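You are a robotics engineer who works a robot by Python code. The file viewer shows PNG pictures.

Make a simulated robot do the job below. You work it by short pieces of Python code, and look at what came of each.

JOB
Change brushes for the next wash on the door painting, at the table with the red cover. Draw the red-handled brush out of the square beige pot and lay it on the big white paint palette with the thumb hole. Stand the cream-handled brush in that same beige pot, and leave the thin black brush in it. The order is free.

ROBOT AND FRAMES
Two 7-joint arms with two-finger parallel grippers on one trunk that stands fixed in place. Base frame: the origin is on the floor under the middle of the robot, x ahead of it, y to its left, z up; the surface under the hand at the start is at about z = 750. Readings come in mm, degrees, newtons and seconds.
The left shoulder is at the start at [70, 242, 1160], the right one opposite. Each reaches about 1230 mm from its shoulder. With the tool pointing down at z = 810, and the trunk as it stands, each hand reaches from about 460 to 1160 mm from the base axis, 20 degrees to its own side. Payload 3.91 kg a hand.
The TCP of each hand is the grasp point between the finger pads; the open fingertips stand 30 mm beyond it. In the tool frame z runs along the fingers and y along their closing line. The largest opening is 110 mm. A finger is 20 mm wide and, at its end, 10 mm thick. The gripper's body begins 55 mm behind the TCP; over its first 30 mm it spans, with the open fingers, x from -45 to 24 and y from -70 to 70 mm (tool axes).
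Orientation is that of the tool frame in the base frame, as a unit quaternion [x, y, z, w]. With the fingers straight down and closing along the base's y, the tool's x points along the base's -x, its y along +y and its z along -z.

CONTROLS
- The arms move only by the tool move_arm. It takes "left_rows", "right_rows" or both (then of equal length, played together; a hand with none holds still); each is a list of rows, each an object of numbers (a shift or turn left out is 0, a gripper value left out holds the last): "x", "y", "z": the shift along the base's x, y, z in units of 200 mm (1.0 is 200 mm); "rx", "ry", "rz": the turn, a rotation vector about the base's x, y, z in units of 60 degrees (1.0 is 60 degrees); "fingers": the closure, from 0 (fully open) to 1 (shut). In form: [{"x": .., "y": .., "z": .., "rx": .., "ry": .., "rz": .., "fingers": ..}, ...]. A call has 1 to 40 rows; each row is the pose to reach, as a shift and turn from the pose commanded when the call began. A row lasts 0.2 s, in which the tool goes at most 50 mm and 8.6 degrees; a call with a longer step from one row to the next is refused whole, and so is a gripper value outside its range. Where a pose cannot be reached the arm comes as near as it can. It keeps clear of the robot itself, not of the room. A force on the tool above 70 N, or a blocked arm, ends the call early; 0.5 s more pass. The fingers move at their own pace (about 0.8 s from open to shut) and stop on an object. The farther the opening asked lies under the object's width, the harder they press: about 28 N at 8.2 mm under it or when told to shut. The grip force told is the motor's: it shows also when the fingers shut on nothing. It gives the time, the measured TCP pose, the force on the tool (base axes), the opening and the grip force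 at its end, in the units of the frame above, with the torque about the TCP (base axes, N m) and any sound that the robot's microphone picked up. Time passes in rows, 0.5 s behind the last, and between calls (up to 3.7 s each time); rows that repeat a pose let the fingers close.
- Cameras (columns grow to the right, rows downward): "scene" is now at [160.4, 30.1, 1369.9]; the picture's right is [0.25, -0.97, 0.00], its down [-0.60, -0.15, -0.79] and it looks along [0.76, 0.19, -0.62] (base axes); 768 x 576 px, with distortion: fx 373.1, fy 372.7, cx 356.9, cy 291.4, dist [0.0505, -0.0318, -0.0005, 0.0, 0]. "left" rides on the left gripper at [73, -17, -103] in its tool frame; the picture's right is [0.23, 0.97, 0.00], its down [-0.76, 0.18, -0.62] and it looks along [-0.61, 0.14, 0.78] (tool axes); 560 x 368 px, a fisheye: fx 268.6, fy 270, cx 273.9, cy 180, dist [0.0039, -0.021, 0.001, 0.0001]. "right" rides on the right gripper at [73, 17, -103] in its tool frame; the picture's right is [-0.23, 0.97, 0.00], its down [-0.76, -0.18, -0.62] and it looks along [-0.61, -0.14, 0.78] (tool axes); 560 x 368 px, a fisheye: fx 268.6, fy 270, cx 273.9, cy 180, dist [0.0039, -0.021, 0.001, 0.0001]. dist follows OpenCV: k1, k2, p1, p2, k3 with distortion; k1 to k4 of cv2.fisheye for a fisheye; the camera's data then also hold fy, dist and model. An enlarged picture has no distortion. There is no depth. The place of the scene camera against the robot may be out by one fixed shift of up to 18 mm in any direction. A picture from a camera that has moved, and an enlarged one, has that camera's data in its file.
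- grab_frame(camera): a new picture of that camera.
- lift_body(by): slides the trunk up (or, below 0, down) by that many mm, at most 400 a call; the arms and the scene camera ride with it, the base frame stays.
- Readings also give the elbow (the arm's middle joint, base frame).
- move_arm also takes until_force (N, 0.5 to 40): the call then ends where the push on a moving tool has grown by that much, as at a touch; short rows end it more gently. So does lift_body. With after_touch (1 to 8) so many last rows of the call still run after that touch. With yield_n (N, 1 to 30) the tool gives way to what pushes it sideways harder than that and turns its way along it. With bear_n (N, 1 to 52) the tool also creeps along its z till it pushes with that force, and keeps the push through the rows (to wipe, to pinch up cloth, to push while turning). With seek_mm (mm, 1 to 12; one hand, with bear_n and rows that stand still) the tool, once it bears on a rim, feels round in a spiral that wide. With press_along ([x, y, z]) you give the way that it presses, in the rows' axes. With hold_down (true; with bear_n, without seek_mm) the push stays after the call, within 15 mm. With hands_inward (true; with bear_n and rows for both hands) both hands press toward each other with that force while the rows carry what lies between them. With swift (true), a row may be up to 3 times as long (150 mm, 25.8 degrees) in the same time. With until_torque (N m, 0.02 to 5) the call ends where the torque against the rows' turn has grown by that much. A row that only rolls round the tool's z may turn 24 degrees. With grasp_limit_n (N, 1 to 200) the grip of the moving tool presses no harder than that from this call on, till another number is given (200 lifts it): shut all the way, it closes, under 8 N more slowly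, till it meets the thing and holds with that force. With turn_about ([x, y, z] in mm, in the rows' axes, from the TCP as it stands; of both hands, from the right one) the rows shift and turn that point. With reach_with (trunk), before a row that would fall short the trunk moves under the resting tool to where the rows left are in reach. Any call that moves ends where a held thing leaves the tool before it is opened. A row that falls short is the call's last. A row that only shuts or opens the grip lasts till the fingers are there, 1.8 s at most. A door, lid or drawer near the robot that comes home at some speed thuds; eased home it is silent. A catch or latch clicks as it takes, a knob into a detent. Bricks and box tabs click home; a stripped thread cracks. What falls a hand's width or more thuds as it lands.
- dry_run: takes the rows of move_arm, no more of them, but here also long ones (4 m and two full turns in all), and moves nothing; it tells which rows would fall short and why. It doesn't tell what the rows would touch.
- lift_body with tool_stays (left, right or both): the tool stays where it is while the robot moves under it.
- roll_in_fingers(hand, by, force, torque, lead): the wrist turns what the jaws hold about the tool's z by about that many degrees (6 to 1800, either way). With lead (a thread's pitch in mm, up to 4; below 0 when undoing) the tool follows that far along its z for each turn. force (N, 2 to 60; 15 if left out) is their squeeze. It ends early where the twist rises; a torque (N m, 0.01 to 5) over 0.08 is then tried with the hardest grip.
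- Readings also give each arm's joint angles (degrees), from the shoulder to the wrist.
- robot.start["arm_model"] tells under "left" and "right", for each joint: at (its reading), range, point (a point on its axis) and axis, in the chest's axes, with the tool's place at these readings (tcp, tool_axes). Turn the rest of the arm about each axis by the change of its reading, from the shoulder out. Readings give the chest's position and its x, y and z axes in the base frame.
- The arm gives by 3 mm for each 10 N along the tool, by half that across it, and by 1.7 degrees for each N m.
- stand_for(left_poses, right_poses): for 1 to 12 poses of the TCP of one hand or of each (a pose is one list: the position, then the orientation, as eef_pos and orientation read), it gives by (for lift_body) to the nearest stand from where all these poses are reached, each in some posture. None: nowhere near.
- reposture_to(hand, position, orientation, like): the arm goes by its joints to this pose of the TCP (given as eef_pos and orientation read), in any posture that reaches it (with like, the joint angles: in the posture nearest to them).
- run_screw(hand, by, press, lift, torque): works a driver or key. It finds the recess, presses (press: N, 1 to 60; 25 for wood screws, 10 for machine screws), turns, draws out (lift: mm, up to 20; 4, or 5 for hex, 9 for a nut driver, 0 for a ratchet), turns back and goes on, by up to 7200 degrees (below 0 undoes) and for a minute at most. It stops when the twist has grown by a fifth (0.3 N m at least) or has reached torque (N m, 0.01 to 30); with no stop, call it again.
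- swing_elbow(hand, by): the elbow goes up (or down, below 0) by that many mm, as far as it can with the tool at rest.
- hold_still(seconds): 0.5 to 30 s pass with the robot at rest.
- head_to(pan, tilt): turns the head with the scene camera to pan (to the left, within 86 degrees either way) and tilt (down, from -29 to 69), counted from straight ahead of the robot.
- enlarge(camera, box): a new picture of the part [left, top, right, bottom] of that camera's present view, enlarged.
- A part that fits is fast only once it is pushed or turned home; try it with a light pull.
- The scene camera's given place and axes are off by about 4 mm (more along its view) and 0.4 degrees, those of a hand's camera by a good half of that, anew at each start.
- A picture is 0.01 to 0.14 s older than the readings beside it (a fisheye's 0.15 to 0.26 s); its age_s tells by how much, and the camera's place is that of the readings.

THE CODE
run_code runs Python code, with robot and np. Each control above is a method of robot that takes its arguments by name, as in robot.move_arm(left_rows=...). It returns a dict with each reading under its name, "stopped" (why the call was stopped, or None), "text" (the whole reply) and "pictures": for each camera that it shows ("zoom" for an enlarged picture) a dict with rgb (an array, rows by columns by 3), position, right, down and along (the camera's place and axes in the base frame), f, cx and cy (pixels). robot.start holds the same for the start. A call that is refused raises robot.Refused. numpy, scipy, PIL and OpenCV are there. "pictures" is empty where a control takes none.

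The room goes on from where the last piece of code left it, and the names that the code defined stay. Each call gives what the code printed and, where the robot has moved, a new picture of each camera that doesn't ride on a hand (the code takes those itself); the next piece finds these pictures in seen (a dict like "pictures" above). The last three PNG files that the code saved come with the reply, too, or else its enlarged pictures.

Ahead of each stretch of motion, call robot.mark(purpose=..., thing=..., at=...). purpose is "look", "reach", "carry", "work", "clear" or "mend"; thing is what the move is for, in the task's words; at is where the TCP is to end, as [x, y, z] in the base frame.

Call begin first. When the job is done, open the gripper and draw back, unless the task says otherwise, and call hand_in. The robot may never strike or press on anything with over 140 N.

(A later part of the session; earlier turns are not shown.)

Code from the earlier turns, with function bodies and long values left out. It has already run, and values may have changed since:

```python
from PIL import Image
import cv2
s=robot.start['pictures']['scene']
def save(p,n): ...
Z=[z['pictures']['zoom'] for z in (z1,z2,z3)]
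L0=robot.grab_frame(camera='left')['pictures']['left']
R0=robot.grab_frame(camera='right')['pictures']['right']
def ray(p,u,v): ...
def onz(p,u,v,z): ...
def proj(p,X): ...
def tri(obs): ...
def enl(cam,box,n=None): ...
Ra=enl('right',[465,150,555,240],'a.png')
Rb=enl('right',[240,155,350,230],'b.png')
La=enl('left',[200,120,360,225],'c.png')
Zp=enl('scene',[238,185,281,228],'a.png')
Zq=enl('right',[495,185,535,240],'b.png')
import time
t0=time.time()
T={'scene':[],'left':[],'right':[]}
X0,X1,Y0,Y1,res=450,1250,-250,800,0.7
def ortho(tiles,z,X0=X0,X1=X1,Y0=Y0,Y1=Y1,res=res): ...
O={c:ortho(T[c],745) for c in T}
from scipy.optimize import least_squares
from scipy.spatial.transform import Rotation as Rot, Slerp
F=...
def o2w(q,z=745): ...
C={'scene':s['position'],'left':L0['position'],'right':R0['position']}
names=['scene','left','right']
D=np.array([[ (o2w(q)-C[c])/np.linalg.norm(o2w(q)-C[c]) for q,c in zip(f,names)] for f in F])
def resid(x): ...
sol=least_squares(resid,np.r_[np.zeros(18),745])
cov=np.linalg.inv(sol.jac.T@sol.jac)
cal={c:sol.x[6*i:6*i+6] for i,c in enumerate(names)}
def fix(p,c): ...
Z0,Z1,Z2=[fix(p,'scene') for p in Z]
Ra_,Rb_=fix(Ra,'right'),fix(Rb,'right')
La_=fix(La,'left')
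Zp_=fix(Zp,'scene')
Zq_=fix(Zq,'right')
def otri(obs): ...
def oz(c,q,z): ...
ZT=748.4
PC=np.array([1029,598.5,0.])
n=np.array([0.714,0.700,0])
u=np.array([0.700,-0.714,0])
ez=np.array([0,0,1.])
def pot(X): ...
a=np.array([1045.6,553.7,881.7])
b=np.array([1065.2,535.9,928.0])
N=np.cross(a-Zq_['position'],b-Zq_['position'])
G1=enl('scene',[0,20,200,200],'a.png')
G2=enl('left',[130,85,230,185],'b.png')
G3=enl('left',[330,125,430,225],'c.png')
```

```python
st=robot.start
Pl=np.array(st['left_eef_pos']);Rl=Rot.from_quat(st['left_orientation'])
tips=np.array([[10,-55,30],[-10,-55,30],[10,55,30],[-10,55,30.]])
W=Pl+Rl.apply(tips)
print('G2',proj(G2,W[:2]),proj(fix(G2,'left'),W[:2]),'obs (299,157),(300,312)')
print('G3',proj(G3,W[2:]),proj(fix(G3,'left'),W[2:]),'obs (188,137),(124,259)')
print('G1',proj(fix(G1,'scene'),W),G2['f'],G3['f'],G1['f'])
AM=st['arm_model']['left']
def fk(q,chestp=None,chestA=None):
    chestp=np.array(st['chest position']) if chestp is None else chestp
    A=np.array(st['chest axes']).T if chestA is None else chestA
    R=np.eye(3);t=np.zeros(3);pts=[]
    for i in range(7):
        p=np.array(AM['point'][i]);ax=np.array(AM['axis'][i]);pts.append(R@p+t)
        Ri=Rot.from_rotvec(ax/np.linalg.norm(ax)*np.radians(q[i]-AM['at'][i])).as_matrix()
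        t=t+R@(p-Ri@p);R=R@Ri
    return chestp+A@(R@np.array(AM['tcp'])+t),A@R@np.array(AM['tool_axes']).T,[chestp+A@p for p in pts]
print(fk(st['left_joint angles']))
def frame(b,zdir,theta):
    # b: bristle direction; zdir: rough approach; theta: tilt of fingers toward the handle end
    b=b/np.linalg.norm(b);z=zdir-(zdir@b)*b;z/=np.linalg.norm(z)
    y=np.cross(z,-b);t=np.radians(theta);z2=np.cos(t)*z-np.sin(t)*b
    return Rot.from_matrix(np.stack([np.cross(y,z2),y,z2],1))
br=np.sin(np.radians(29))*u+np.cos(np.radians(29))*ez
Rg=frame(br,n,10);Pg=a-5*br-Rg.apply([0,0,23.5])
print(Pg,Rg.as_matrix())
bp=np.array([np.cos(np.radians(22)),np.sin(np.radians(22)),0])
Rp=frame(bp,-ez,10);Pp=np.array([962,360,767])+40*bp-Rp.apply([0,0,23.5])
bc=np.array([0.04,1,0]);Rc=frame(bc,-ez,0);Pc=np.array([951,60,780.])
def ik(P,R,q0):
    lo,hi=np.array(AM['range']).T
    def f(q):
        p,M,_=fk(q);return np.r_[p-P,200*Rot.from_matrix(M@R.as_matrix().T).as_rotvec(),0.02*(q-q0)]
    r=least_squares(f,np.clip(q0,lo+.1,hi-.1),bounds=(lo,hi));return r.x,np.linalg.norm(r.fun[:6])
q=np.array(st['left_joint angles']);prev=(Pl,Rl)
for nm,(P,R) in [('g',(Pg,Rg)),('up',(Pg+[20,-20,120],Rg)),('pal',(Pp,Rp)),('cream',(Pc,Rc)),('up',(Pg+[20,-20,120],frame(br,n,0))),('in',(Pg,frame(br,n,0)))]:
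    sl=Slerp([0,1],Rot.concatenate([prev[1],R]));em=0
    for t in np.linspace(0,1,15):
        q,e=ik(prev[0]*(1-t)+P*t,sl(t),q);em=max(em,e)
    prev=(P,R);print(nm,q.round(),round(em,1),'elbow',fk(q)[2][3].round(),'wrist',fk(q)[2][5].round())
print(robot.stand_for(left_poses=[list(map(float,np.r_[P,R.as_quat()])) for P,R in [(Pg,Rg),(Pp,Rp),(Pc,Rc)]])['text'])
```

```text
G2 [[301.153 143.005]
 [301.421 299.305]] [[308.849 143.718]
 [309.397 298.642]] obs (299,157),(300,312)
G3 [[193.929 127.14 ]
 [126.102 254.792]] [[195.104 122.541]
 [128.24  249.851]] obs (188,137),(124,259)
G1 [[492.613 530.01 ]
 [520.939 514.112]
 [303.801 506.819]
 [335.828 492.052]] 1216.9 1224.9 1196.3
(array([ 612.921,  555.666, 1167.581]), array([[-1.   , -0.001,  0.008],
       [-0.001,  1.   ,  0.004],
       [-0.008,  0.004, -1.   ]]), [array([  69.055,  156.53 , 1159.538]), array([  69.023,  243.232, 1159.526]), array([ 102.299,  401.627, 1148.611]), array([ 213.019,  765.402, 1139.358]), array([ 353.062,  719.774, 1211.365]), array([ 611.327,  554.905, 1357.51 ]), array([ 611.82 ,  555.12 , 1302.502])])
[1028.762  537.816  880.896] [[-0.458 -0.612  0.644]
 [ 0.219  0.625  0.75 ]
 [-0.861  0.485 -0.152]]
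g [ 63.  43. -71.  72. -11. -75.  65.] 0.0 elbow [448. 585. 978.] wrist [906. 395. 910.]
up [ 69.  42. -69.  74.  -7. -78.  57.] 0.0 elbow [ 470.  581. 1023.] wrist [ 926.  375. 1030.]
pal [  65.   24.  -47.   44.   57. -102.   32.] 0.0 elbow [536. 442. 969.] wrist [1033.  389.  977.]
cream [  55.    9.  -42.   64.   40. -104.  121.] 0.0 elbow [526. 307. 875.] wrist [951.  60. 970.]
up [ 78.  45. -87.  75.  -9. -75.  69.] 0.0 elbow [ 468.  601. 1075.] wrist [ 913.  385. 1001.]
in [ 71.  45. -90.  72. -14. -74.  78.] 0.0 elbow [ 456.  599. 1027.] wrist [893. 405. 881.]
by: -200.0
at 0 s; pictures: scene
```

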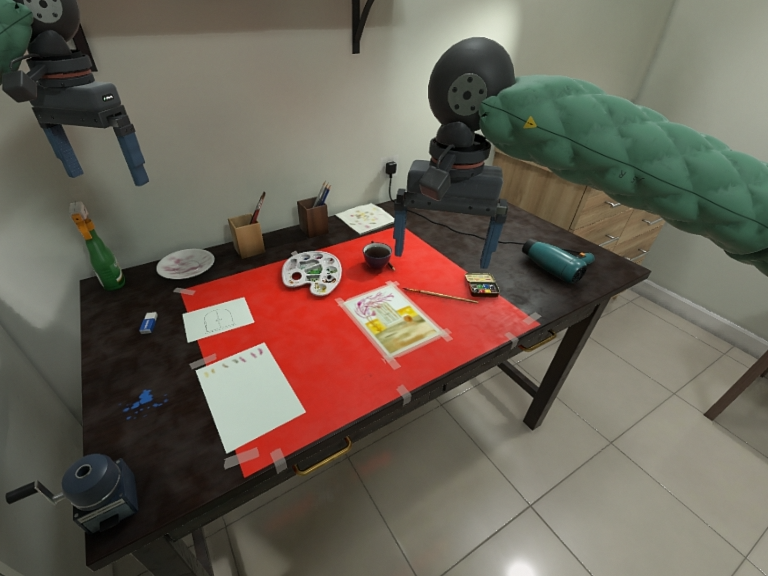

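```python
cmd={'P':Pl.copy(),'R':Rl}
def rows_for(poses):
    out=[]
    for ps in poses:
        P,R=ps[0],ps[1]
        d=(P-cmd['P'])/200;w=np.degrees((R*cmd['R'].inv()).as_rotvec())/60
        r=dict(x=float(d[0]),y=float(d[1]),z=float(d[2]),rx=float(w[0]),ry=float(w[1]),rz=float(w[2]))
        if len(ps)>2 and ps[2] is not None: r['fingers']=float(np.clip(1-ps[2]/110,0,1))
        out.append(r)
    return out
zg=Rg.apply([0,0,1]);R0_=frame(br,n,0)
seq=[(Pg-70*zg,Rg),(Pg,Rg),(Pg+[20,-20,120],Rg),(Pp+[0,0,60],Rp),(Pp,Rp),(Pp+[0,0,80],Rp),(Pc+[0,0,80],Rc),(Pc,Rc),(Pc+[0,0,120],Rc),(Pg+[20,-20,120],R0_),(Pg,R0_)]
print(robot.dry_run(left_rows=rows_for(seq))['text'])
for P,R in [(Pg,Rg),(Pp,Rp),(Pc,Rc)]:
    print(robot.stand_for(left_poses=[list(map(float,np.r_[P,R.as_quat()]))])['text'])
```

```text
every row is in reach
by: -200.0
by: -100.0
by: -100.0
at 0 s; pictures: scene
```

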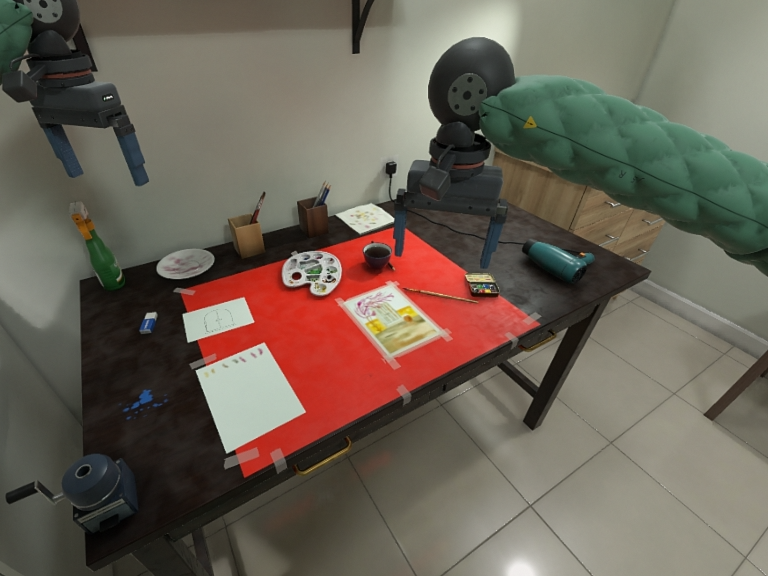

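```python
from math import comb
def bez(pts,t):
    k=len(pts)-1;return sum(comb(k,i)*t**i*(1-t)**(k-i)*np.array(p,float) for i,p in enumerate(pts))
def ease(t): return 0.5-0.5*np.cos(np.pi*np.clip(t,0,1))
def slerp(Ra,Rb,t): return Rot.from_rotvec((Rb*Ra.inv()).as_rotvec()*float(np.clip(t,0,1)))*Ra
def steps(poses):
    pp=[(cmd['P'],cmd['R'])]+[p[:2] for p in poses]
    return max(np.linalg.norm(b[0]-a[0]) for a,b in zip(pp,pp[1:])),max(np.degrees((b[1]*a[1].inv()).magnitude()) for a,b in zip(pp,pp[1:]))
def go(poses,**kw):
    r=robot.move_arm(left_rows=rows_for(poses),**kw)
    if r['stopped']:
        cmd['P']=np.array(r['left_eef_pos']);cmd['R']=Rot.from_quat(r['left_orientation'])
    else:
        cmd['P']=np.array(poses[-1][0]);cmd['R']=poses[-1][1]
    print('\n'.join(l for l in r['text'].split('\n') if not l.startswith('right_')),'\nstopped',r['stopped'],'cmd',cmd['P'],'ang err',np.degrees((Rot.from_quat(r['left_orientation'])*cmd['R'].inv()).as_rotvec()))
    return r
Ppre=Pg-55*zg
N=18;poses=[]
for i in range(1,N+1):
    t=ease(i/N)*0.7+0.3*i/N
    poses.append((bez([Pl,Ppre-90*zg+[0,0,30],Ppre],t),slerp(Rl,Rg,t),110+(34-110)*min(1,t*1.3)))
print(steps(poses))
if steps(poses)[1]<8.5:
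    robot.mark(purpose='reach',thing='red-handled brush',at=[float(v) for v in Pg])
    r1=go(poses)
    L1=robot.grab_frame(camera='left')['pictures']['left'];save(L1,'l.png')
```

```text
(np.float64(42.72777016977849), np.float64(6.448115281234375))
time: 4.8
left_eef_pos: [992.5, 494.9, 892.1]
left_orientation: [-0.13, 0.748, 0.413, 0.503]
left_ft_force: [0.1, 0.0, 0.1]
left_torque: [0.0, 0.03, -0.02]
left_grip_width: 34.0
left_finger_force: 0.2
left_joint angles: [63.3, 45.9, -73.5, 82.7, -9.9, -83.4, 65.5]
left_elbow: [436.1, 606.3, 988.8]
left joints allow a turn about the tool's z of: [270.0, -160.0]
trunk travel left (down, up): [-605.0, 335.0]
chest position: [12.3, 2.7, 1159.4]
chest axes: [[0.9999, 0.0, -0.0105], [0.0, 1.0, -0.0023], [0.0105, 0.0023, 0.9999]]
head pan, tilt: [14.3, 37.6] 
stopped None cmd [993.326 496.591 889.249] ang err [ 0.06   0.154 -0.095]
at 5 s; pictures: scene, l.png
```

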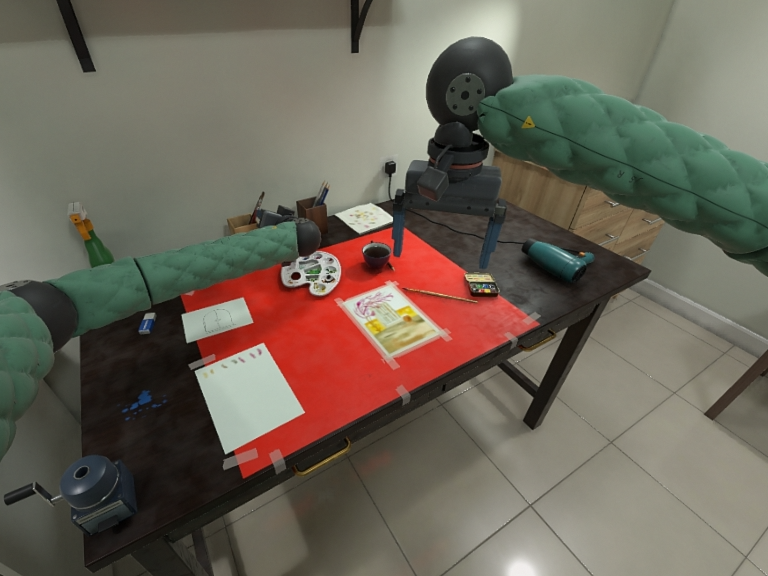

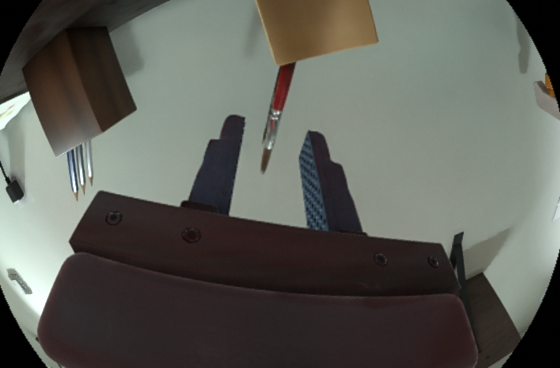

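```python
H1=enl('left',[205,40,345,180],'a.png')
H2=enl('scene',[225,180,305,240],'b.png')
H3=enl('right',[480,170,545,250],'c.png')
g=robot.grab_frame(camera='left');print(g['text'])
print({k:v for k,v in H1.items() if k!='rgb'})
print(proj(H1,[a,b,[1055.75,542.5,909.1],[1028.5,548,848.4],[979,598.5,848.4]]))
P1=np.array(r1['left_eef_pos']);R1=Rot.from_quat(r1['left_orientation'])
print(proj(H1,P1+R1.apply([[10,-17,30],[-10,-17,30],[10,17,30],[-10,17,30.]])))
print(R1.inv().apply(H1['position']-P1),Rl.inv().apply(L0['position']-Pl))
```

```text
taken
{'position': array([903.7, 424.2, 836.3]), 'right': array([-0.699,  0.659,  0.277]), 'down': array([-0.16 , -0.522,  0.838]), 'along': array([0.697, 0.541, 0.47 ]), 'f': 949.6, 'cx': 275.1, 'cy': 558.4, 'age_s': 0.223}
[[269.453 297.761]
 [214.829 526.328]
 [237.869 441.854]
 [262.122 115.764]
 [684.227 -19.937]]
[[179.947 332.241]
 [159.166 444.356]
 [397.978 379.318]
 [361.154 484.421]]
[  73.22   -17.205 -101.688] [  72.1  -17.  -102. ]
at 5 s; pictures: a.png, b.png, c.png
```

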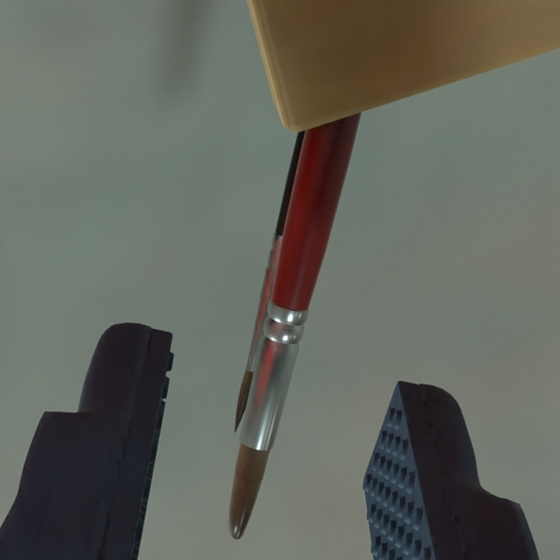

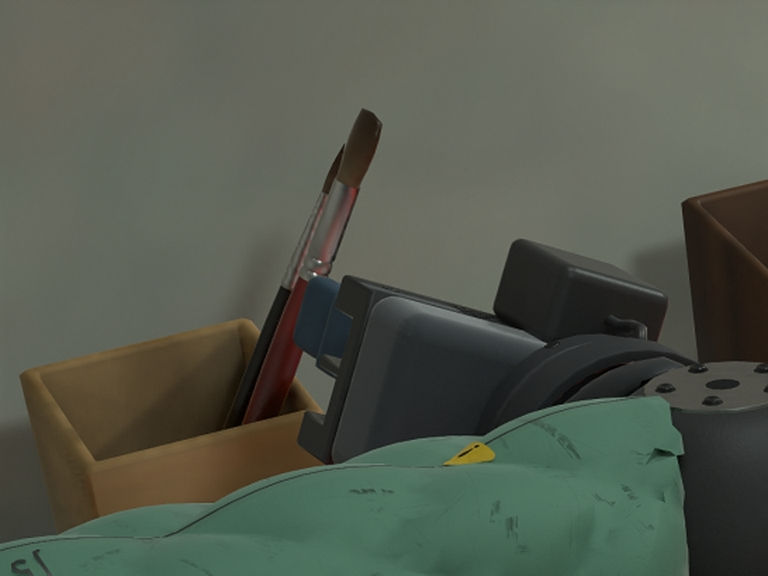

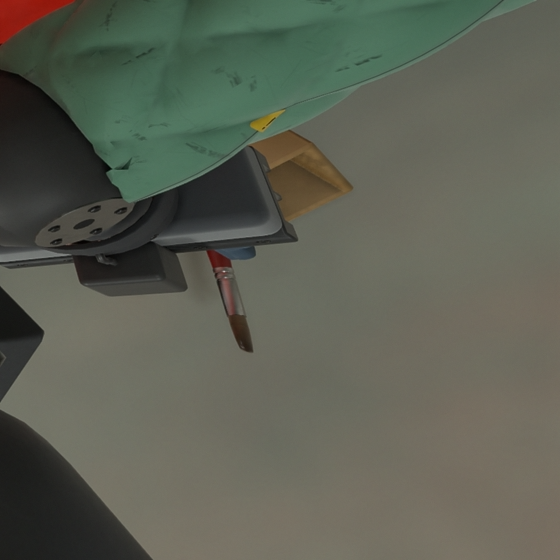

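```python
def tri_on(main,others):
    # point on the main ray nearest to the other rays
    o,d=ray(*main);num=0;den=0
    for ob in others:
        o2,d2=ray(*ob);M=np.eye(3)-np.outer(d2,d2);num+=d@M@(o2-o);den+=d@M@d
    X=o+d*num/den
    return X,[round(float(np.linalg.norm(np.cross(X-ray(*ob)[0],ray(*ob)[1]))),1) for ob in others]
pts={}
for nm,m,o in [('rfb',(290,309),[(Zp_,370,325),(Zq_,217,262)]),('rft',(255,446),[(Zp_,420,190),(Zq_,240,338)]),('rtip',(236,536),[(Zp_,455,90),(Zq_,257,397)]),
   ('bfb',(281,236),[(Zp_,334,335)]),('bft',(248,372),[(Zp_,390,203)]),('btip',(236,432),[(Zp_,415,133)]),('Bt',(288,128),[(Z0,298,287),(Ra_,187,279)])]:
    X,e=tri_on((H1,)+m,o);pts[nm]=X;print(nm,X,e,'pot',pot(X),'tool',R1.inv().apply(X-P1))
X=pts['rfb'];print('diam',38*((X-H1['position'])@H1['along'])/H1['f'])
# right-hand-camera picture taken now, together with the left one
print(tri_on((H1,290,309),[(fix(H3,'right'),223,268)]),tri_on((H1,290,309),[(fix(H2,'scene'),314,278)]))
```

```text
rfb [1039.737  552.759  883.806] [2.1, 3.6] pot [ 40.175 -24.352 883.806] tool [-1.818  3.312 75.057]
rft [1051.659  543.36   910.176] [2.8, 3.6] pot [ 55.232 -22.419 910.176] tool [-32.057   3.009  71.681]
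rtip [1059.418  536.445  929.933] [3.3, 4.5] pot [ 65.6   -21.72  929.933] tool [-54.145   3.578  68.491]
bfb [1052.263  567.775  873.54 ] [1.1] pot [ 38.222  -4.898 873.54 ] tool [ 4.564  0.057 95.947]
bft [1063.231  557.285  899.731] [2.7] pot [ 53.389  -4.409 899.731] tool [-25.323  -0.432  91.168]
btip [1069.212  553.364  913.169] [3.8] pot [ 60.375  -2.884 913.169] tool [-40.497   0.014  90.037]
Bt [1021.858  546.41   850.921] [2.6, 3.9] pot [ 32.193 -41.563 850.921] tool [33.283 -5.768 63.795]
diam 7.473373520149908
(array([1040.305,  553.296,  884.005]), [3.2]) (array([1039.81 ,  552.829,  883.832]), [2.9])
at 5 s; pictures: none, as the robot has not moved
```

```python
H4=enl('left',[15,20,145,210],'a.png')
H5=enl('left',[250,0,390,90],'b.png')
H6=enl('right',[100,90,440,240],'c.png')
```

```text
at 5 s; pictures: a.png, b.png, c.png
```

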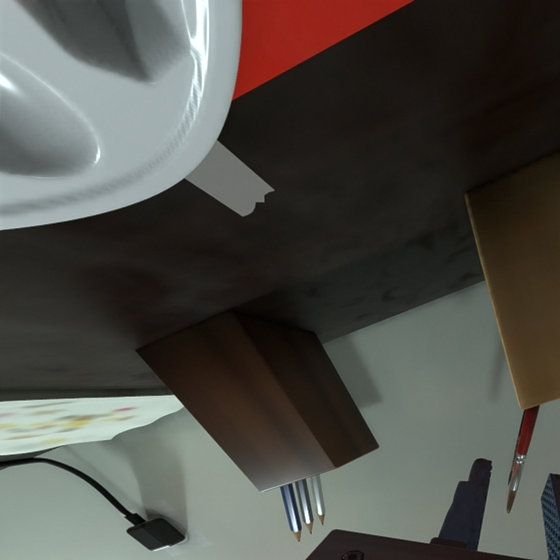

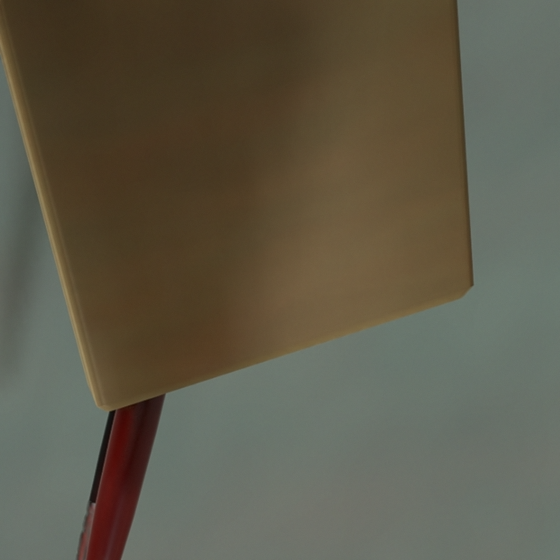

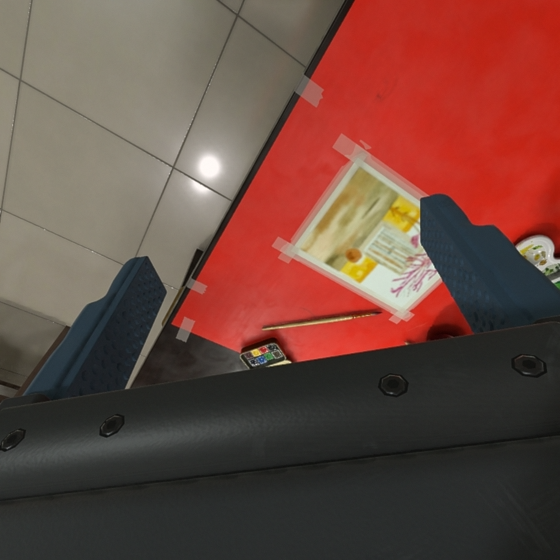

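```python
def ob(c,view,p,u_,v_,sig=None):
    o,d=ray(p,u_,v_);A=np.stack([p['right'],p['down'],p['along']],1)
    return dict(c=c,view=view,o=o,d=d,A=A,sig=sig or 0.7)
def oob(c,q):
    p={'scene':s,'left':L0,'right':R0}[c];d=o2w(q)-C[c]
    return dict(c=c,view=c+'0',o=C[c],d=d/np.linalg.norm(d),A=np.stack([p['right'],p['down'],p['along']],1),sig=0.5)
S_=lambda p,*q:ob('scene','scene0',p,*q);L_=lambda p,*q:ob('left','left0',p,*q);R_=lambda p,*q:ob('right','right0',p,*q);H_=lambda p,*q:ob('left','left1',p,*q)
PTS={f'f{i}':[oob(c,q) for c,q in zip(names,f)] for i,f in enumerate(F)}
PTS.update({'ft1':[H_(H4,275,191),S_(Z0,483,467),oob('left',(464,287))],'ft2':[H_(H4,243,216),S_(Z0,513,453),oob('left',(478,267))],
'fAb':[S_(Z0,189,503),R_(Ra,174,161),L_(La,205,325)],'fBb':[S_(Z0,328,462),R_(Ra,96,212),L_(La,131,362),H_(H4,466,194)],'fDb':[S_(Z0,148,437),L_(La,257,384)],
'At':[S_(Z0,152,321),R_(Ra,287,226),L_(La,198,425),H_(H5,471,292)],'Bt':[S_(Z0,298,287),R_(Ra,187,279),H_(H1,287,129)],'Dt':[S_(Z0,108,263),R_(Ra,318,259)],
'dAt':[H_(H4,335,467),S_(Z0,579,207)],'dBt':[H_(H4,259,491),S_(Z0,701,178)],'dDt':[H_(H4,379,448),S_(Z0,521,156)],'fdBb':[H_(H4,135,350),S_(Z0,709,346)],
'p1':[H_(H4,323,527),S_(Z0,693,31)],'p2':[H_(H4,311,535),S_(Z0,709,43)],'p3':[H_(H4,299,543),S_(Z0,722,57)],
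'rfb':[H_(H1,290,309),S_(Zp,370,325),R_(Zq,217,262)],'rft':[H_(H1,255,446),S_(Zp,420,190),R_(Zq,240,338)],'rtip':[H_(H1,236,534),S_(Zp,455,90),R_(Zq,257,397)],
'bfb':[H_(H1,283,236),S_(Zp,334,335)],'btip':[H_(H1,236,432),S_(Zp,415,133)],
'ctip':[oob(c,q) for c,q in zip(names,[(988,392),(977,414),(977,412)])],'cfb':[oob(c,q) for c,q in zip(names,[(1060,396),(1053,415),(1049,414)])],'cend':[oob(c,q) for c,q in zip(names,[(1274,410),(1259,424),(1261,425)])],
'pal1':[oob(c,q) for c,q in zip(names,[(571,480),(581,509),(565,505)])]})
tp=lambda P,R,x,y:P+R.apply([x,y,29.7])
KNOWN=[(tp(Pl,Rl,9.7,-55),L_(G2,299,157)),(tp(Pl,Rl,-9.7,-55),L_(G2,300,312)),(tp(Pl,Rl,9.7,55),L_(G3,188,137)),(tp(Pl,Rl,-9.7,55),L_(G3,124,259)),
(tp(P1,R1,9.7,-17.5),H_(H1,172,331)),(tp(P1,R1,9.7,17.5),H_(H1,398,381)),(tp(P1,R1,-9.7,17.5),H_(H1,363,485)),
(tp(Pl,Rl,9.7,55),S_(G1,307,506)),(tp(Pl,Rl,-9.7,55),S_(G1,339,492))]
def BA():
    views=sorted({o['view'] for v in PTS.values() for o in v});keys=list(PTS)
    def cr(o,x):
        i=names.index(o['c']);j=19+6*views.index(o['view'])
        w=o['A']@np.radians(x[6*i+3:6*i+6])+np.radians(x[j+3:j+6])
        return o['o']+o['A']@x[6*i:6*i+3]+x[j:j+3],o['d']+np.cross(w,o['d'])
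    def f(x,out=None):
        r=[x[0:3]/10,x[3:6]/.3,x[6:9]/1.8,x[9:12]/.2,x[12:15]/1.8,x[15:18]/.2,(x[19:].reshape(-1,6)/[.7,.7,.7,.1,.1,.1]).ravel()]
        for k in keys:
            A=np.zeros((3,3));bb=np.zeros(3);rs=[]
            for o in PTS[k]:
                oo,d=cr(o,x);d=d/np.linalg.norm(d);M=(np.eye(3)-np.outer(d,d))/o['sig']**2;A+=M;bb+=M@oo;rs.append((oo,d,o['sig']))
            if k[0]=='f': A[2,2]+=1/.3**2;bb[2]+=x[18]/.3**2
            X=np.linalg.solve(A,bb);e=[np.cross(X-oo,d)/sg for oo,d,sg in rs];r+=e
            if k[0]=='f': r.append([(X[2]-x[18])/.3])
            if out is not None: out[k]=(X,[round(float(np.linalg.norm(v)),1) for v in e])
        for i,(X,o) in enumerate(KNOWN):
            oo,d=cr(o,x);r.append(np.cross(X-oo,d)/0.8)
            if out is not None: out[f'k{i}']=(X,round(float(np.linalg.norm(r[-1])),1))
        return np.concatenate(r)
    x0=np.zeros(19+6*len(views));x0[18]=748
    so=least_squares(f,x0,loss='soft_l1',f_scale=1.5);out={};f(so.x,out)
    print(so.x[:18].reshape(3,6),so.x[18],views,so.x[19:].reshape(-1,6))
    return so.x,out
xb,out=BA()
for k,(X,e) in out.items(): print(k,X,e,'tool',R1.inv().apply(X-P1) if k[0] in 'rbB' else '')
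```

```text
[[-14.37    4.709  11.933   0.101   0.178  -0.106]
 [  1.048   0.035  -1.567   0.052  -0.344   0.164]
 [  2.902   0.174  -2.739   0.137   0.099  -0.07 ]] 754.7590706625535 ['left0', 'left1', 'right0', 'scene0'] [[-0.131  0.11  -0.306 -0.112 -0.022 -0.023]
 [-0.325 -0.351  0.053  0.04   0.036  0.071]
 [-0.088  0.346  0.25   0.015  0.029  0.028]
 [ 0.078  0.116 -0.066 -0.025 -0.032  0.008]]
f0 [814.845 505.642 754.825] [2.5, 2.3, 0.3] tool 
f1 [735.101 437.106 754.714] [1.5, 1.1, 1.2] tool 
f2 [639.132 548.243 754.856] [1.6, 0.5, 1.1] tool 
f3 [718.563 616.813 754.878] [1.1, 1.6, 0.9] tool 
f4 [681.08  386.308 754.64 ] [1.2, 1.2, 0.2] tool 
f5 [537.637 233.904 754.67 ] [1.6, 1.9, 0.7] tool 
f6 [573.703 487.356 754.749] [0.9, 0.7, 1.0] tool 
f7 [839.503  87.298 754.988] [0.9, 1.4, 0.5] tool 
f8 [677.797  92.924 754.68 ] [1.5, 0.5, 0.9] tool 
f9 [798.999 -21.013 754.583] [1.8, 0.7, 0.8] tool 
f10 [797.234 677.702 754.813] [2.8, 1.7, 1.4] tool 
f11 [ 900.157 -215.95   754.673] [1.4, 1.5, 0.5] tool 
f12 [981.773 140.277 754.838] [2.3, 1.6, 0.5] tool 
f13 [888.709  89.697 754.784] [0.6, 1.1, 0.5] tool 
ft1 [1036.307  472.807  754.856] [2.0, 8.0, 4.8] tool 
ft2 [1050.501  462.974  754.894] [1.9, 6.7, 4.0] tool 
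fAb [968.983 596.465 754.432] [7.4, 4.9, 1.6] tool 
fBb [1019.921  547.958  754.467] [7.3, 5.1, 1.0, 2.1] tool 
fDb [1015.716  646.517  754.624] [4.8, 4.1] tool 
At [973.533 598.482 850.479] [7.1, 2.6, 2.9, 1.8] tool 
Bt [1023.544  550.672  849.169] [7.3, 4.6, 3.0] tool [34.956 -4.986 68.341]
Dt [1035.326  662.329  838.918] [4.2, 4.2] tool 
dAt [1125.641  450.708  849.719] [1.0, 1.0] tool 
dBt [1174.007  403.32   849.143] [0.5, 0.5] tool 
dDt [1170.495  497.976  850.872] [2.3, 2.3] tool 
fdBb [1171.898  402.892  754.823] [2.0, 1.5] tool 
p1 [1223.188  420.714  905.31 ] [1.1, 1.1] tool 
p2 [1212.085  408.71   904.656] [0.9, 0.9] tool 
p3 [1199.738  398.129  903.469] [0.7, 0.7] tool 
rfb [1043.09   554.702  885.036] [2.0, 3.1, 1.3] tool [-3.989  3.081 78.487]
rft [1054.637  544.498  911.657] [1.6, 3.1, 1.6] tool [-34.449   2.625  74.228]
rtip [1062.849  537.248  931.245] [2.0, 2.8, 1.4] tool [-56.674   2.625  71.104]
bfb [1057.327  571.747  874.891] [2.3, 2.3] tool [  1.95    0.109 101.982]
btip [1074.99   555.26   915.394] [2.9, 2.9] tool [-44.65   -1.242  94.844]
ctip [949.522 119.165 758.152] [3.0, 2.0, 1.1] tool 
cfb [945.713  70.07  760.589] [0.8, 0.1, 0.8] tool 
cend [941.1   -74.672 757.57 ] [0.9, 0.7, 1.0] tool 
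pal1 [879.677 394.63  766.277] [2.2, 2.0, 0.2] tool 
k0 [ 614.   503.8 1130.2] 0.8 tool 
k1 [ 633.4  503.8 1130.2] 1.4 tool 
k2 [ 614.   613.8 1130.2] 0.6 tool 
k3 [ 633.4  613.8 1130.2] 0.4 tool 
k4 [1017.871  508.34   870.696] 1.2 tool 
k5 [996.522 530.217 887.744] 0.5 tool 
k6 [1005.449  525.929  904.426] 0.2 tool 
k7 [ 614.   613.8 1130.2] 1.0 tool 
k8 [ 633.4  613.8 1130.2] 0.5 tool
at 5 s; pictures: none, as the robot has not moved
```

```python
Rfix=Rot.from_rotvec(np.radians(cal['scene'][3:]))
for k,v in PTS.items():
    for o in v:
        if o['c']=='scene' and np.linalg.norm(o['o']-s['position'])>1:
            o['o']=s['position'].copy();o['d']=Rfix.inv().apply(o['d']);o['A']=np.stack([s['right'],s['down'],s['along']],1)
xb,out=BA()
for k,(X,e) in out.items(): print(k,X,e,*(('tool',R1.inv().apply(X-P1)) if k[0] in 'rbB' else ''))
```

```text
[[-10.193  -0.978  14.865  -0.247  -0.183  -0.239]
 [  0.572  -0.444  -2.153  -0.126  -0.148   0.157]
 [  3.339  -0.706   0.259   0.094   0.308  -0.057]] 752.5696114573722 ['left0', 'left1', 'right0', 'scene0'] [[-0.293 -0.041 -0.28   0.017 -0.032 -0.041]
 [-0.308 -0.297  0.154 -0.002  0.011 -0.013]
 [ 0.018  0.338 -0.096  0.039  0.014  0.046]
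 [ 0.032  0.051 -0.028 -0.013  0.022  0.03 ]]
f0 [816.06  508.389 752.59 ] [0.3, 0.6, 0.5]
f1 [736.283 439.322 752.519] [0.4, 0.5, 0.8]
f2 [639.91  550.669 752.628] [0.6, 0.2, 0.7]
f3 [719.403 619.878 752.599] [1.0, 0.8, 1.4]
f4 [682.306 388.204 752.47 ] [0.8, 0.8, 0.1]
f5 [539.291 235.137 752.504] [0.4, 0.8, 0.6]
f6 [574.524 489.32  752.558] [0.5, 0.4, 0.5]
f7 [841.22   89.492 752.84 ] [1.1, 1.7, 0.4]
f8 [679.72   94.548 752.534] [0.0, 0.6, 0.6]
f9 [800.943 -18.789 752.435] [0.7, 0.8, 0.5]
f10 [798.251 681.449 752.484] [0.6, 0.6, 0.9]
f11 [ 902.071 -212.655  752.524] [0.1, 0.8, 0.9]
f12 [983.272 142.955 752.679] [1.3, 0.6, 0.7]
f13 [890.358  92.072 752.633] [0.5, 0.7, 0.6]
ft1 [1042.817  474.184  752.568] [0.5, 1.1, 0.6]
ft2 [1057.329  464.18   752.581] [0.4, 0.3, 0.4]
fAb [973.941 599.352 752.569] [0.6, 0.5, 0.4]
fBb [1024.684  550.578  752.604] [1.1, 1.1, 2.3, 0.5]
fDb [1023.987  649.969  752.538] [0.6, 0.6]
At [975.44  599.428 851.705] [1.2, 1.0, 1.0, 0.9]
Bt [1025.134  550.102  851.02 ] [0.6, 0.5, 0.3] tool [32.507 -5.411 68.658]
Dt [1024.608  649.582  850.39 ] [0.1, 0.1]
dAt [1139.714  451.372  850.519] [0.3, 0.3]
dBt [1187.363  402.007  850.22 ] [0.3, 0.3]
dDt [1185.069  500.271  851.792] [0.2, 0.2]
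fdBb [1186.21   402.1    752.564] [0.1, 0.1]
p1 [1235.542  419.605  908.323] [0.1, 0.1]
p2 [1224.17   407.232  907.664] [0.1, 0.1]
p3 [1211.545  396.315  906.463] [0.2, 0.2]
rfb [1041.806  555.566  884.372] [0.4, 0.4, 0.0] tool [-2.637  4.08  78.407]
rft [1052.915  545.034  911.005] [0.7, 0.3, 0.4] tool [-32.978   3.693  73.618]
rtip [1060.899  537.644  930.549] [0.2, 0.4, 0.3] tool [-55.091   3.724  70.249]
bfb [1054.764  571.952  873.984] [0.7, 0.7] tool [  3.954   1.359 100.621]
btip [1071.642  555.048  914.285] [0.2, 0.2] tool [-42.203   0.128  92.695]
ctip [950.93  121.751 756.175] [1.5, 0.9, 0.7]
cfb [947.095  72.715 758.676] [0.9, 0.8, 0.4]
cend [942.561 -71.64  755.689] [0.6, 0.7, 0.5]
pal1 [881.045 397.135 764.127] [0.2, 0.1, 0.2]
k0 [ 614.   503.8 1130.2] 0.8
k1 [ 633.4  503.8 1130.2] 1.2
k2 [ 614.   613.8 1130.2] 0.5
k3 [ 633.4  613.8 1130.2] 0.5
k4 [1017.871  508.34   870.696] 1.3
k5 [996.522 530.217 887.744] 0.6
k6 [1005.449  525.929  904.426] 0.3
k7 [ 614.   613.8 1130.2] 0.4
k8 [ 633.4  613.8 1130.2] 0.1
at 5 s; pictures: none, as the robot has not moved
```

```python
def fx(p,c):
    i=names.index(c);A=np.stack([p['right'],p['down'],p['along']],1);q=dict(p)
    R=Rot.from_rotvec(A@np.radians(xb[6*i+3:6*i+6]));q['position']=p['position']+A@xb[6*i:6*i+3]
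    for k in('right','down','along'): q[k]=R.apply(p[k])
    return q
P0=cmd['P'].copy()
Pg2=P0+R1.apply([6.3,4.1,56.3])
poses=[(bez([P0,P0+R1.apply([6.3,4.1,25]),Pg2],ease(i/7)),Rg,34-8*i/7) for i in range(1,8)]
r2=go(poses)
J1=enl('left',[205,60,345,230],'a.png')
J2=enl('scene',[225,180,305,240],'b.png')
P2=np.array(r2['left_eef_pos']);R2=Rot.from_quat(r2['left_orientation'])
print(proj(fx(J1,'left'),[out[k][0] for k in('rfb','rft','rtip','bfb','btip','Bt')]))
print([R2.inv().apply(out[k][0]-P2) for k in('rfb','rft','bfb')])
```

```text
time: 6.7
left_eef_pos: [1022.4, 541.2, 878.4]
left_orientation: [-0.132, 0.747, 0.412, 0.504]
left_ft_force: [0.2, -0.2, 0.0]
left_torque: [-0.01, -0.04, 0.04]
left_grip_width: 27.2
left_finger_force: 0.1
left_joint angles: [63.3, 45.0, -72.5, 75.0, -10.5, -76.7, 65.9]
left_elbow: [439.0, 602.6, 986.0]
left joints allow a turn about the tool's z of: [270.0, -170.0]
trunk travel left (down, up): [-605.0, 335.0]
chest position: [12.5, 2.8, 1159.4]
chest axes: [[0.9999, 0.0, -0.0107], [0.0, 1.0, -0.0023], [0.0107, 0.0023, 0.9999]]
head pan, tilt: [14.3, 37.6] 
stopped None cmd [1024.246  542.695  877.225] ang err [-0.078 -0.099 -0.013]
[[264.25  349.884]
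 [229.497 483.198]
 [209.248 566.273]
 [259.098 257.385]
 [209.708 450.261]
 [252.805 185.409]]
[array([-10.877,  -0.029,  22.368]), array([-41.219,  -0.565,  17.597]), array([-4.26 , -2.74 , 44.575])]
at 7 s; pictures: scene, a.png, b.png
```

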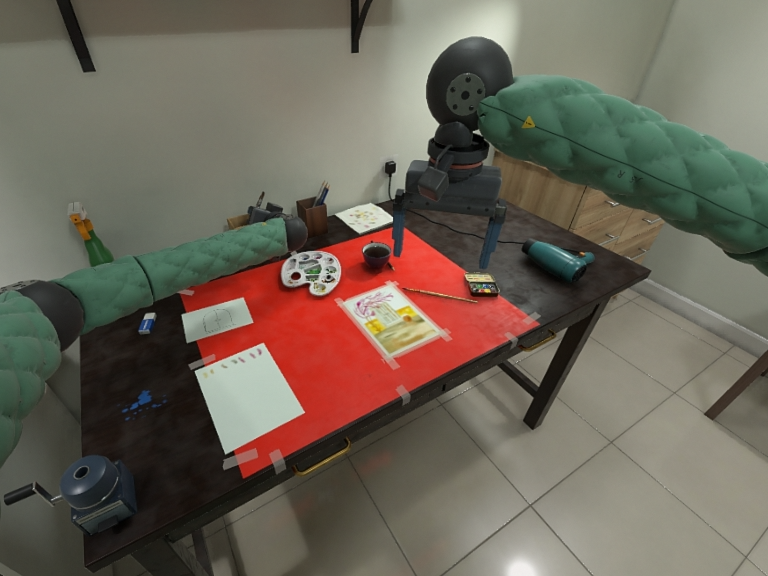

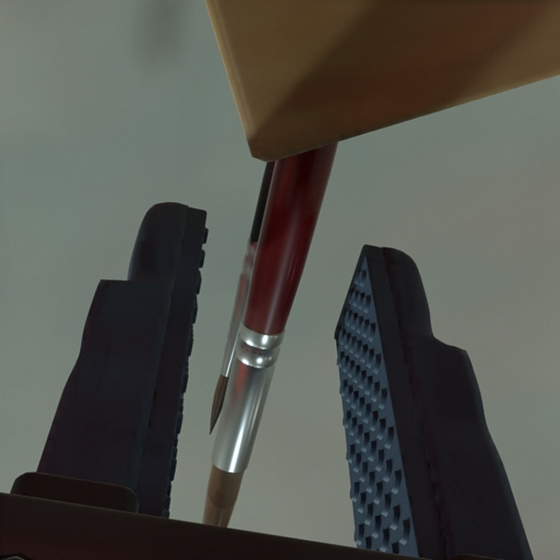

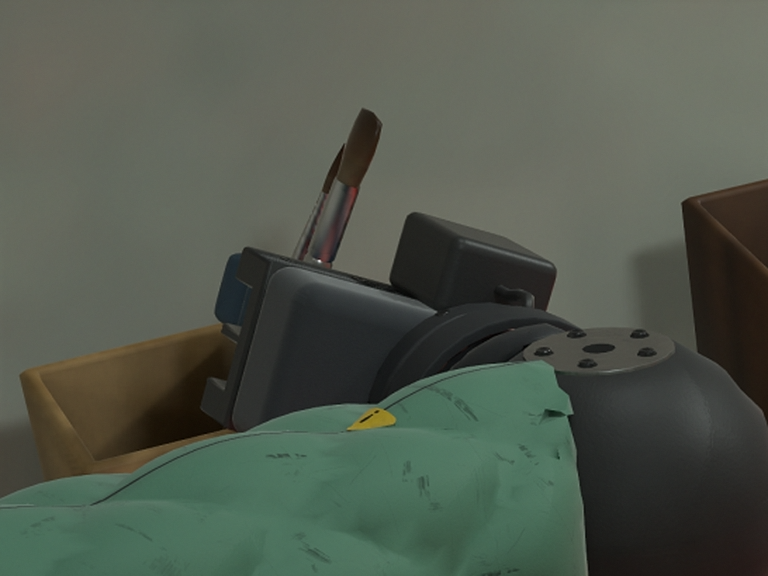

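```python
J_=lambda p,*q:ob('left','left2',p,*q,sig=0.4)
for k,q in [('rfb',(262,332)),('rft',(229,467)),('bfb',(258,240)),('btip',(210,434))]: PTS[k].append(J_(J1,*q))
PTS['Bt'].append(ob('left','left2',J1,258,161))
for k in ('rfb','rft','bfb','btip'): PTS[k][0]['sig']=0.4
print(R2.inv().apply(J1['position']-P2),J1['f'])
print(proj(fx(J1,'left'),[tp(P2,R2,9.7,-14),tp(P2,R2,9.7,14),tp(P2,R2,-9.7,14)]),'obs (206,211),(364,245),(335,335)')
for qa,qb in [((290,309),(262,332)),((255,446),(229,467)),((236,432),(210,434))]:
    X,e=tri([(fx(H1,'left'),)+qa,(fx(J1,'left'),)+qb]);print(X,e,R2.inv().apply(X-P2))
KNOWN+=[(tp(P2,R2,9.7,-14),J_(J1,206,211)),(tp(P2,R2,9.7,14),J_(J1,364,245)),(tp(P2,R2,-9.7,14),J_(J1,335,335))]
xb,out=BA()
for k,(X,e) in out.items():
    if k[0] in 'rbBADk' or k in('fAb','fBb','fDb'): print(k,X,e,'tool',R2.inv().apply(X-P2))
```

```text
[  72.631  -17.582 -100.986] 822.8
[[211.337 216.322]
 [365.889 248.243]
 [336.946 336.379]] obs (206,211),(364,245),(335,335)
[1055.104  567.347  888.613] [0.3, 0.3] [-18.036   1.235  39.124]
[1064.929  554.071  916.554] [0.1, 0.1] [-49.518   0.402  31.271]
[1085.848  565.965  920.381] [0.4, 0.4] [-59.776  -3.136  53.088]
[[-8.51  -1.063 14.68  -0.273 -0.279 -0.268]
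 [ 0.546 -0.172 -2.163 -0.059 -0.094  0.134]
 [ 2.837 -0.6    0.778  0.105  0.364 -0.095]] 751.8176012300767 ['left0', 'left1', 'left2', 'right0', 'scene0'] [[-0.367 -0.073 -0.28   0.015 -0.041 -0.024]
 [-0.078  0.252 -0.592 -0.054  0.093  0.024]
 [-0.216 -0.645  1.137  0.041 -0.052 -0.022]
 [ 0.069  0.299 -0.146  0.037  0.017  0.058]
 [ 0.033  0.046 -0.028 -0.01   0.025  0.038]]
fAb [973.879 600.041 751.819] [0.7, 0.5, 0.4] tool [144.17    5.419  32.014]
fBb [1024.676  551.206  751.824] [1.0, 1.3, 2.3, 0.1] tool [110.309 -56.257  28.177]
fDb [1023.825  650.775  751.793] [0.5, 0.5] tool [132.456   6.517 102.229]
At [975.57  600.206 850.886] [1.2, 0.9, 1.0, 1.2] tool [57.995 52.321 18.191]
Bt [1025.689  551.52   849.927] [1.1, 0.4, 0.0, 1.1] tool [25.306 -9.311 14.174]
Dt [1024.839  650.648  849.581] [0.1, 0.1] tool [47.629 53.034 87.944]
rfb [1042.694  556.756  883.392] [0.7, 0.4, 0.3, 0.6] tool [-10.178  -0.302  23.981]
rft [1053.711  546.176  910.134] [0.9, 0.3, 0.5, 0.5] tool [-40.582  -0.759  19.098]
rtip [1061.451  538.658  929.754] [0.1, 0.3, 0.3] tool [-62.678  -0.731  15.478]
bfb [1055.885  573.417  872.958] [1.1, 0.8, 0.7] tool [-3.567 -3.007 46.551]
btip [1072.574  556.656  913.349] [0.6, 0.7, 0.7] tool [-49.682  -4.215  38.623]
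k0 [ 614.   503.8 1130.2] 0.7 tool [ -38.817  348.545 -329.549]
k1 [ 633.4  503.8 1130.2] 1.2 tool [ -47.676  336.653 -317.041]
k2 [ 614.   613.8 1130.2] 0.6 tool [ -14.808  417.334 -247.138]
k3 [ 633.4  613.8 1130.2] 0.7 tool [ -23.667  405.442 -234.63 ]
k4 [1017.871  508.34   870.696] 2.5 tool [  1.54  -21.493 -26.369]
k5 [996.522 530.217 887.744] 1.9 tool [  1.362  13.507 -26.331]
k6 [1005.449  525.929  904.426] 1.3 tool [-18.038  13.408 -26.32 ]
k7 [ 614.   613.8 1130.2] 0.5 tool [ -14.808  417.334 -247.138]
k8 [ 633.4  613.8 1130.2] 0.2 tool [ -23.667  405.442 -234.63 ]
k9 [1045.701  556.813  858.766] 1.3 tool [  9.7 -14.   29.7]
k10 [1028.537  574.323  872.286] 1.3 tool [ 9.7 14.  29.7]
k11 [1037.396  570.089  889.017] 1.7 tool [-9.7 14.  29.7]
at 7 s; pictures: none, as the robot has not moved
```

```python
J4=enl('left',[0,20,130,230],'a.png')
J5=enl('left',[230,0,440,130],'b.png')
J6=enl('right',[490,190,535,240],'c.png')
for k in ['ft1','ft2','fBb','fAb','At','Bt','dAt','dBt','dDt','fdBb','p1','p2','p3']: print(k,proj(fx(J4,'left'),out[k][0]),proj(fx(J5,'left'),out[k][0]))
```

```text
ft1 [[ 30.098 102.248]] [[-935.19  -296.393]]
ft2 [[ -2.444 150.94 ]] [[-1008.841  -186.189]]
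fBb [[396.33  137.297]] [[-106.298 -217.065]]
fAb [[616.621  29.827]] [[ 392.287 -460.302]]
At [[615.463 386.669]] [[389.666 347.338]]
Bt [[481.649 424.623]] [[ 86.805 433.239]]
dAt [[258.865 487.436]] [[-417.422  575.403]]
dBt [[170.958 514.202]] [[-616.382  635.983]]
dDt [[324.721 452.255]] [[-268.37   495.777]]
fdBb [[-24.215 353.087]] [[-1058.116   271.33 ]]
p1 [[264.426 537.82 ]] [[-404.835  689.437]]
p2 [[248.146 549.835]] [[-441.682  716.63 ]]
p3 [[230.885 562.631]] [[-480.748  745.59 ]]
at 7 s; pictures: a.png, b.png, c.png
```

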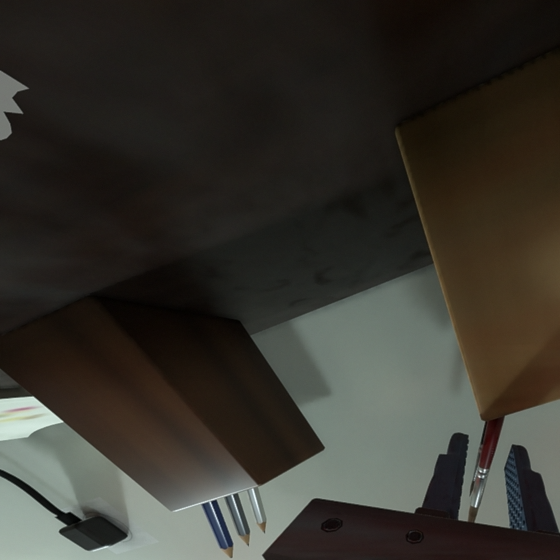

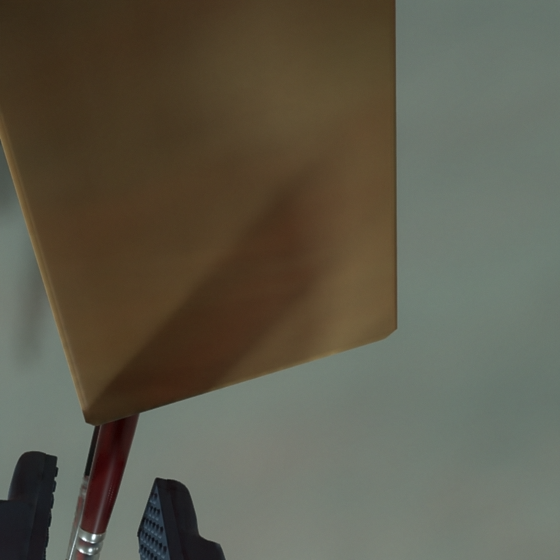

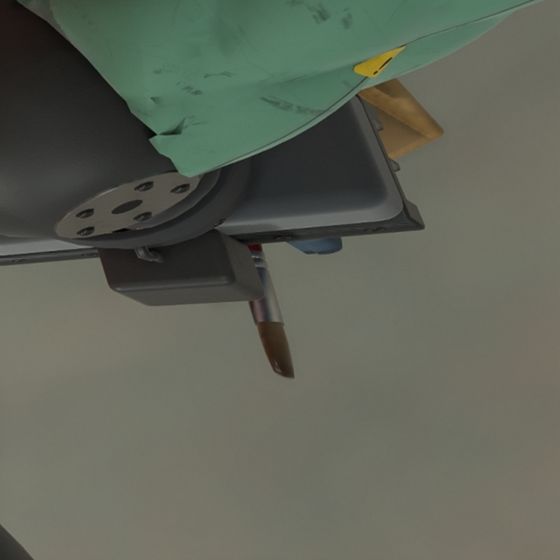

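```python
for k,p,q in [('ft1',J4,(29,88)),('fBb',J4,(396,127)),('At',J5,(394,333)),('dAt',J4,(258,485)),('dBt',J4,(171,511)),('dDt',J4,(325,448)),('p1',J4,(264,535)),('p2',J4,(248,547))]:
    PTS[k].append(ob('left','left2',p,*q))
Mnom=Rl.inv().as_matrix()@np.stack([L0['right'],L0['down'],L0['along']],1);Tnom=np.array([73,-17,-103.])
TK=[(np.array([x,y,29.7]),KNOWN[i][1]) for i,(x,y) in zip([0,1,2,3,4,5,6,9,10,11],[(9.7,-55.5),(-9.7,-55.5),(9.7,55.5),(-9.7,55.5),(9.7,-17.7),(9.7,17.7),(-9.7,17.7),(9.7,-14.2),(9.7,14.2),(-9.7,14.2)])]
def BA():
    global views
    views=sorted({o['view'] for v in PTS.values() for o in v});keys=list(PTS)
    def cr(o,x):
        i=names.index(o['c']);j=19+6*views.index(o['view'])
        w=o['A']@np.radians(x[6*i+3:6*i+6])+np.radians(x[j+3:j+6])
        return o['o']+o['A']@x[6*i:6*i+3]+x[j:j+3],o['d']+np.cross(w,o['d'])
    def f(x,out=None):
        r=[x[0:3]/10,x[3:6]/.3,x[6:9]/1.8,x[9:12]/.2,x[12:15]/1.8,x[15:18]/.2,(x[19:].reshape(-1,6)/[1.5,1.5,1.5,.15,.15,.15]).ravel()]
        for k in keys:
            A=np.zeros((3,3));bb=np.zeros(3);rs=[]
            for o in PTS[k]:
                oo,d=cr(o,x);d=d/np.linalg.norm(d);M=(np.eye(3)-np.outer(d,d))/o['sig']**2;A+=M;bb+=M@oo;rs.append((oo,d,o['sig']))
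            if k[0]=='f': A[2,2]+=1/.3**2;bb[2]+=x[18]/.3**2
            X=np.linalg.solve(A,bb);e=[np.cross(X-oo,d)/sg for oo,d,sg in rs];r+=e
            if k[0]=='f': r.append([(X[2]-x[18])/.3])
            if out is not None: out[k]=(X,[round(float(np.linalg.norm(v)),1) for v in e])
        for i,(X,o) in enumerate(TK):
            dc=o['A'].T@o['d'];dc=dc+np.cross(np.radians(x[9:12]),dc)
            r.append(np.cross(X-Tnom-Mnom@x[6:9],Mnom@dc)/0.5)
            if out is not None: out[f'k{i}']=(X,round(float(np.linalg.norm(r[-1])),1))
        return np.concatenate(r)
    x0=np.zeros(19+6*len(views));x0[18]=751
    so=least_squares(f,x0,loss='soft_l1',f_scale=1.5);out={};f(so.x,out)
    print(so.x[:18].reshape(3,6),so.x[18],views,so.x[19:].reshape(-1,6))
    return so.x,out
xb,out=BA()
def toolpose(p,view=None):
    A=np.stack([p['right'],p['down'],p['along']],1);Rm=A@Mnom.T;o=p['position'].copy()
    if view:
        j=19+6*views.index(view);o=o+xb[j:j+3];Rm=Rot.from_rotvec(np.radians(xb[j+3:j+6])).as_matrix()@Rm
    return o-Rm@Tnom,Rot.from_matrix(Rm)
Pt,Rt=toolpose(J1,'left2');print('true tcp',Pt,'cmd',cmd['P'],'read',P2,'prev',toolpose(H1,'left1')[0],P0,P1)
for k,(X,e) in out.items():
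    if k[0] in 'rbBADkcp' or k in('fAb','fBb','fDb'): print(k,X,e,'tool',Rt.inv().apply(X-Pt))
```

```text
[[-8.107 -0.126 13.198 -0.228 -0.234 -0.232]
 [ 0.456 -0.721 -0.853 -0.008 -0.107  0.134]
 [ 1.425 -0.417  0.707  0.082  0.291 -0.066]] 750.2064479251064 ['left0', 'left1', 'left2', 'right0', 'scene0'] [[-0.522  0.396  1.592  0.069 -0.057 -0.021]
 [-0.081 -0.311 -1.696 -0.021  0.113 -0.002]
 [ 0.188 -1.284  0.786  0.007 -0.037 -0.089]
 [ 0.272  0.898 -0.569  0.083  0.028  0.114]
 [ 0.132  0.2   -0.136 -0.021  0.048  0.077]]
true tcp [1024.502  541.004  878.724] cmd [1024.246  542.695  877.225] read [1022.4  541.2  878.4] prev [993.406 495.605 889.568] [993.326 496.591 889.249] [992.5 494.9 892.1]
fAb [975.364 600.943 750.205] [0.6, 0.5, 0.4] tool [146.324   5.256  32.956]
fBb [1026.259  551.971  750.228] [1.1, 1.2, 2.2, 0.3, 0.1] tool [112.256 -56.489  29.019]
fDb [1025.555  651.862  750.178] [0.5, 0.5] tool [134.435   6.335 103.449]
At [976.891 601.091 849.613] [1.3, 0.8, 1.3, 0.9, 0.8] tool [60.04  52.585 18.834]
Bt [1026.643  551.567  849.088] [0.7, 0.4, 0.4, 0.7] tool [26.848 -9.071 13.832]
Dt [1026.357  651.577  848.346] [0.1, 0.1] tool [49.457 53.237 88.726]
p1 [1238.985  420.923  906.228] [0.3, 0.1, 0.2] tool [-148.329 -193.002   43.901]
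p2 [1227.393  408.485  905.692] [0.2, 0.2, 0.2] tool [-145.265 -193.938   27.195]
p3 [1214.518  397.418  904.537] [0.3, 0.3] tool [-140.778 -193.532   10.785]
rfb [1043.769  556.837  882.488] [0.1, 0.7, 0.4, 0.7] tool [-8.626 -0.077 23.699]
rft [1054.895  546.36   909.22 ] [0.6, 0.5, 0.5, 0.2] tool [-39.042  -0.48   18.918]
rtip [1062.988  539.198  928.795] [0.1, 0.4, 0.3] tool [-61.178  -0.425  15.766]
bfb [1056.935  573.442  872.058] [0.4, 1.1, 0.2] tool [-2.058 -2.815 46.221]
btip [1073.759  556.821  912.418] [0.3, 0.4, 0.1] tool [-48.168  -3.942  38.418]
ctip [952.686 121.211 753.72 ] [1.5, 0.9, 0.7] tool [  48.947 -278.924 -341.783]
cfb [948.888  71.966 756.215] [0.9, 0.7, 0.4] tool [  37.788 -306.161 -381.524]
cend [944.475 -72.975 753.169] [0.6, 0.6, 0.5] tool [  10.787 -395.503 -492.544]
pal1 [882.266 397.671 761.804] [0.2, 0.1, 0.1] tool [ 134.667  -59.149 -181.141]
k0 [  9.7 -55.5  29.7] 0.6 tool [1066.632 -162.934 -970.686]
k1 [ -9.7 -55.5  29.7] 0.9 tool [1075.534 -151.058 -983.179]
k2 [ 9.7 55.5 29.7] 0.5 tool [1090.871  -93.575 -887.482]
k3 [-9.7 55.5 29.7] 0.5 tool [1099.773  -81.699 -899.976]
k4 [  9.7 -17.7  29.7] 0.9 tool [1074.886 -139.315 -942.352]
k5 [ 9.7 17.7 29.7] 0.0 tool [1082.616 -117.194 -915.816]
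k6 [-9.7 17.7 29.7] 1.0 tool [1091.519 -105.319 -928.31 ]
k7 [  9.7 -14.2  29.7] 0.5 tool [1075.651 -137.128 -939.728]
k8 [ 9.7 14.2 29.7] 0.2 tool [1081.852 -119.381 -918.44 ]
k9 [-9.7 14.2 29.7] 0.9 tool [1090.754 -107.506 -930.933]
at 7 s; pictures: none, as the robot has not moved
```

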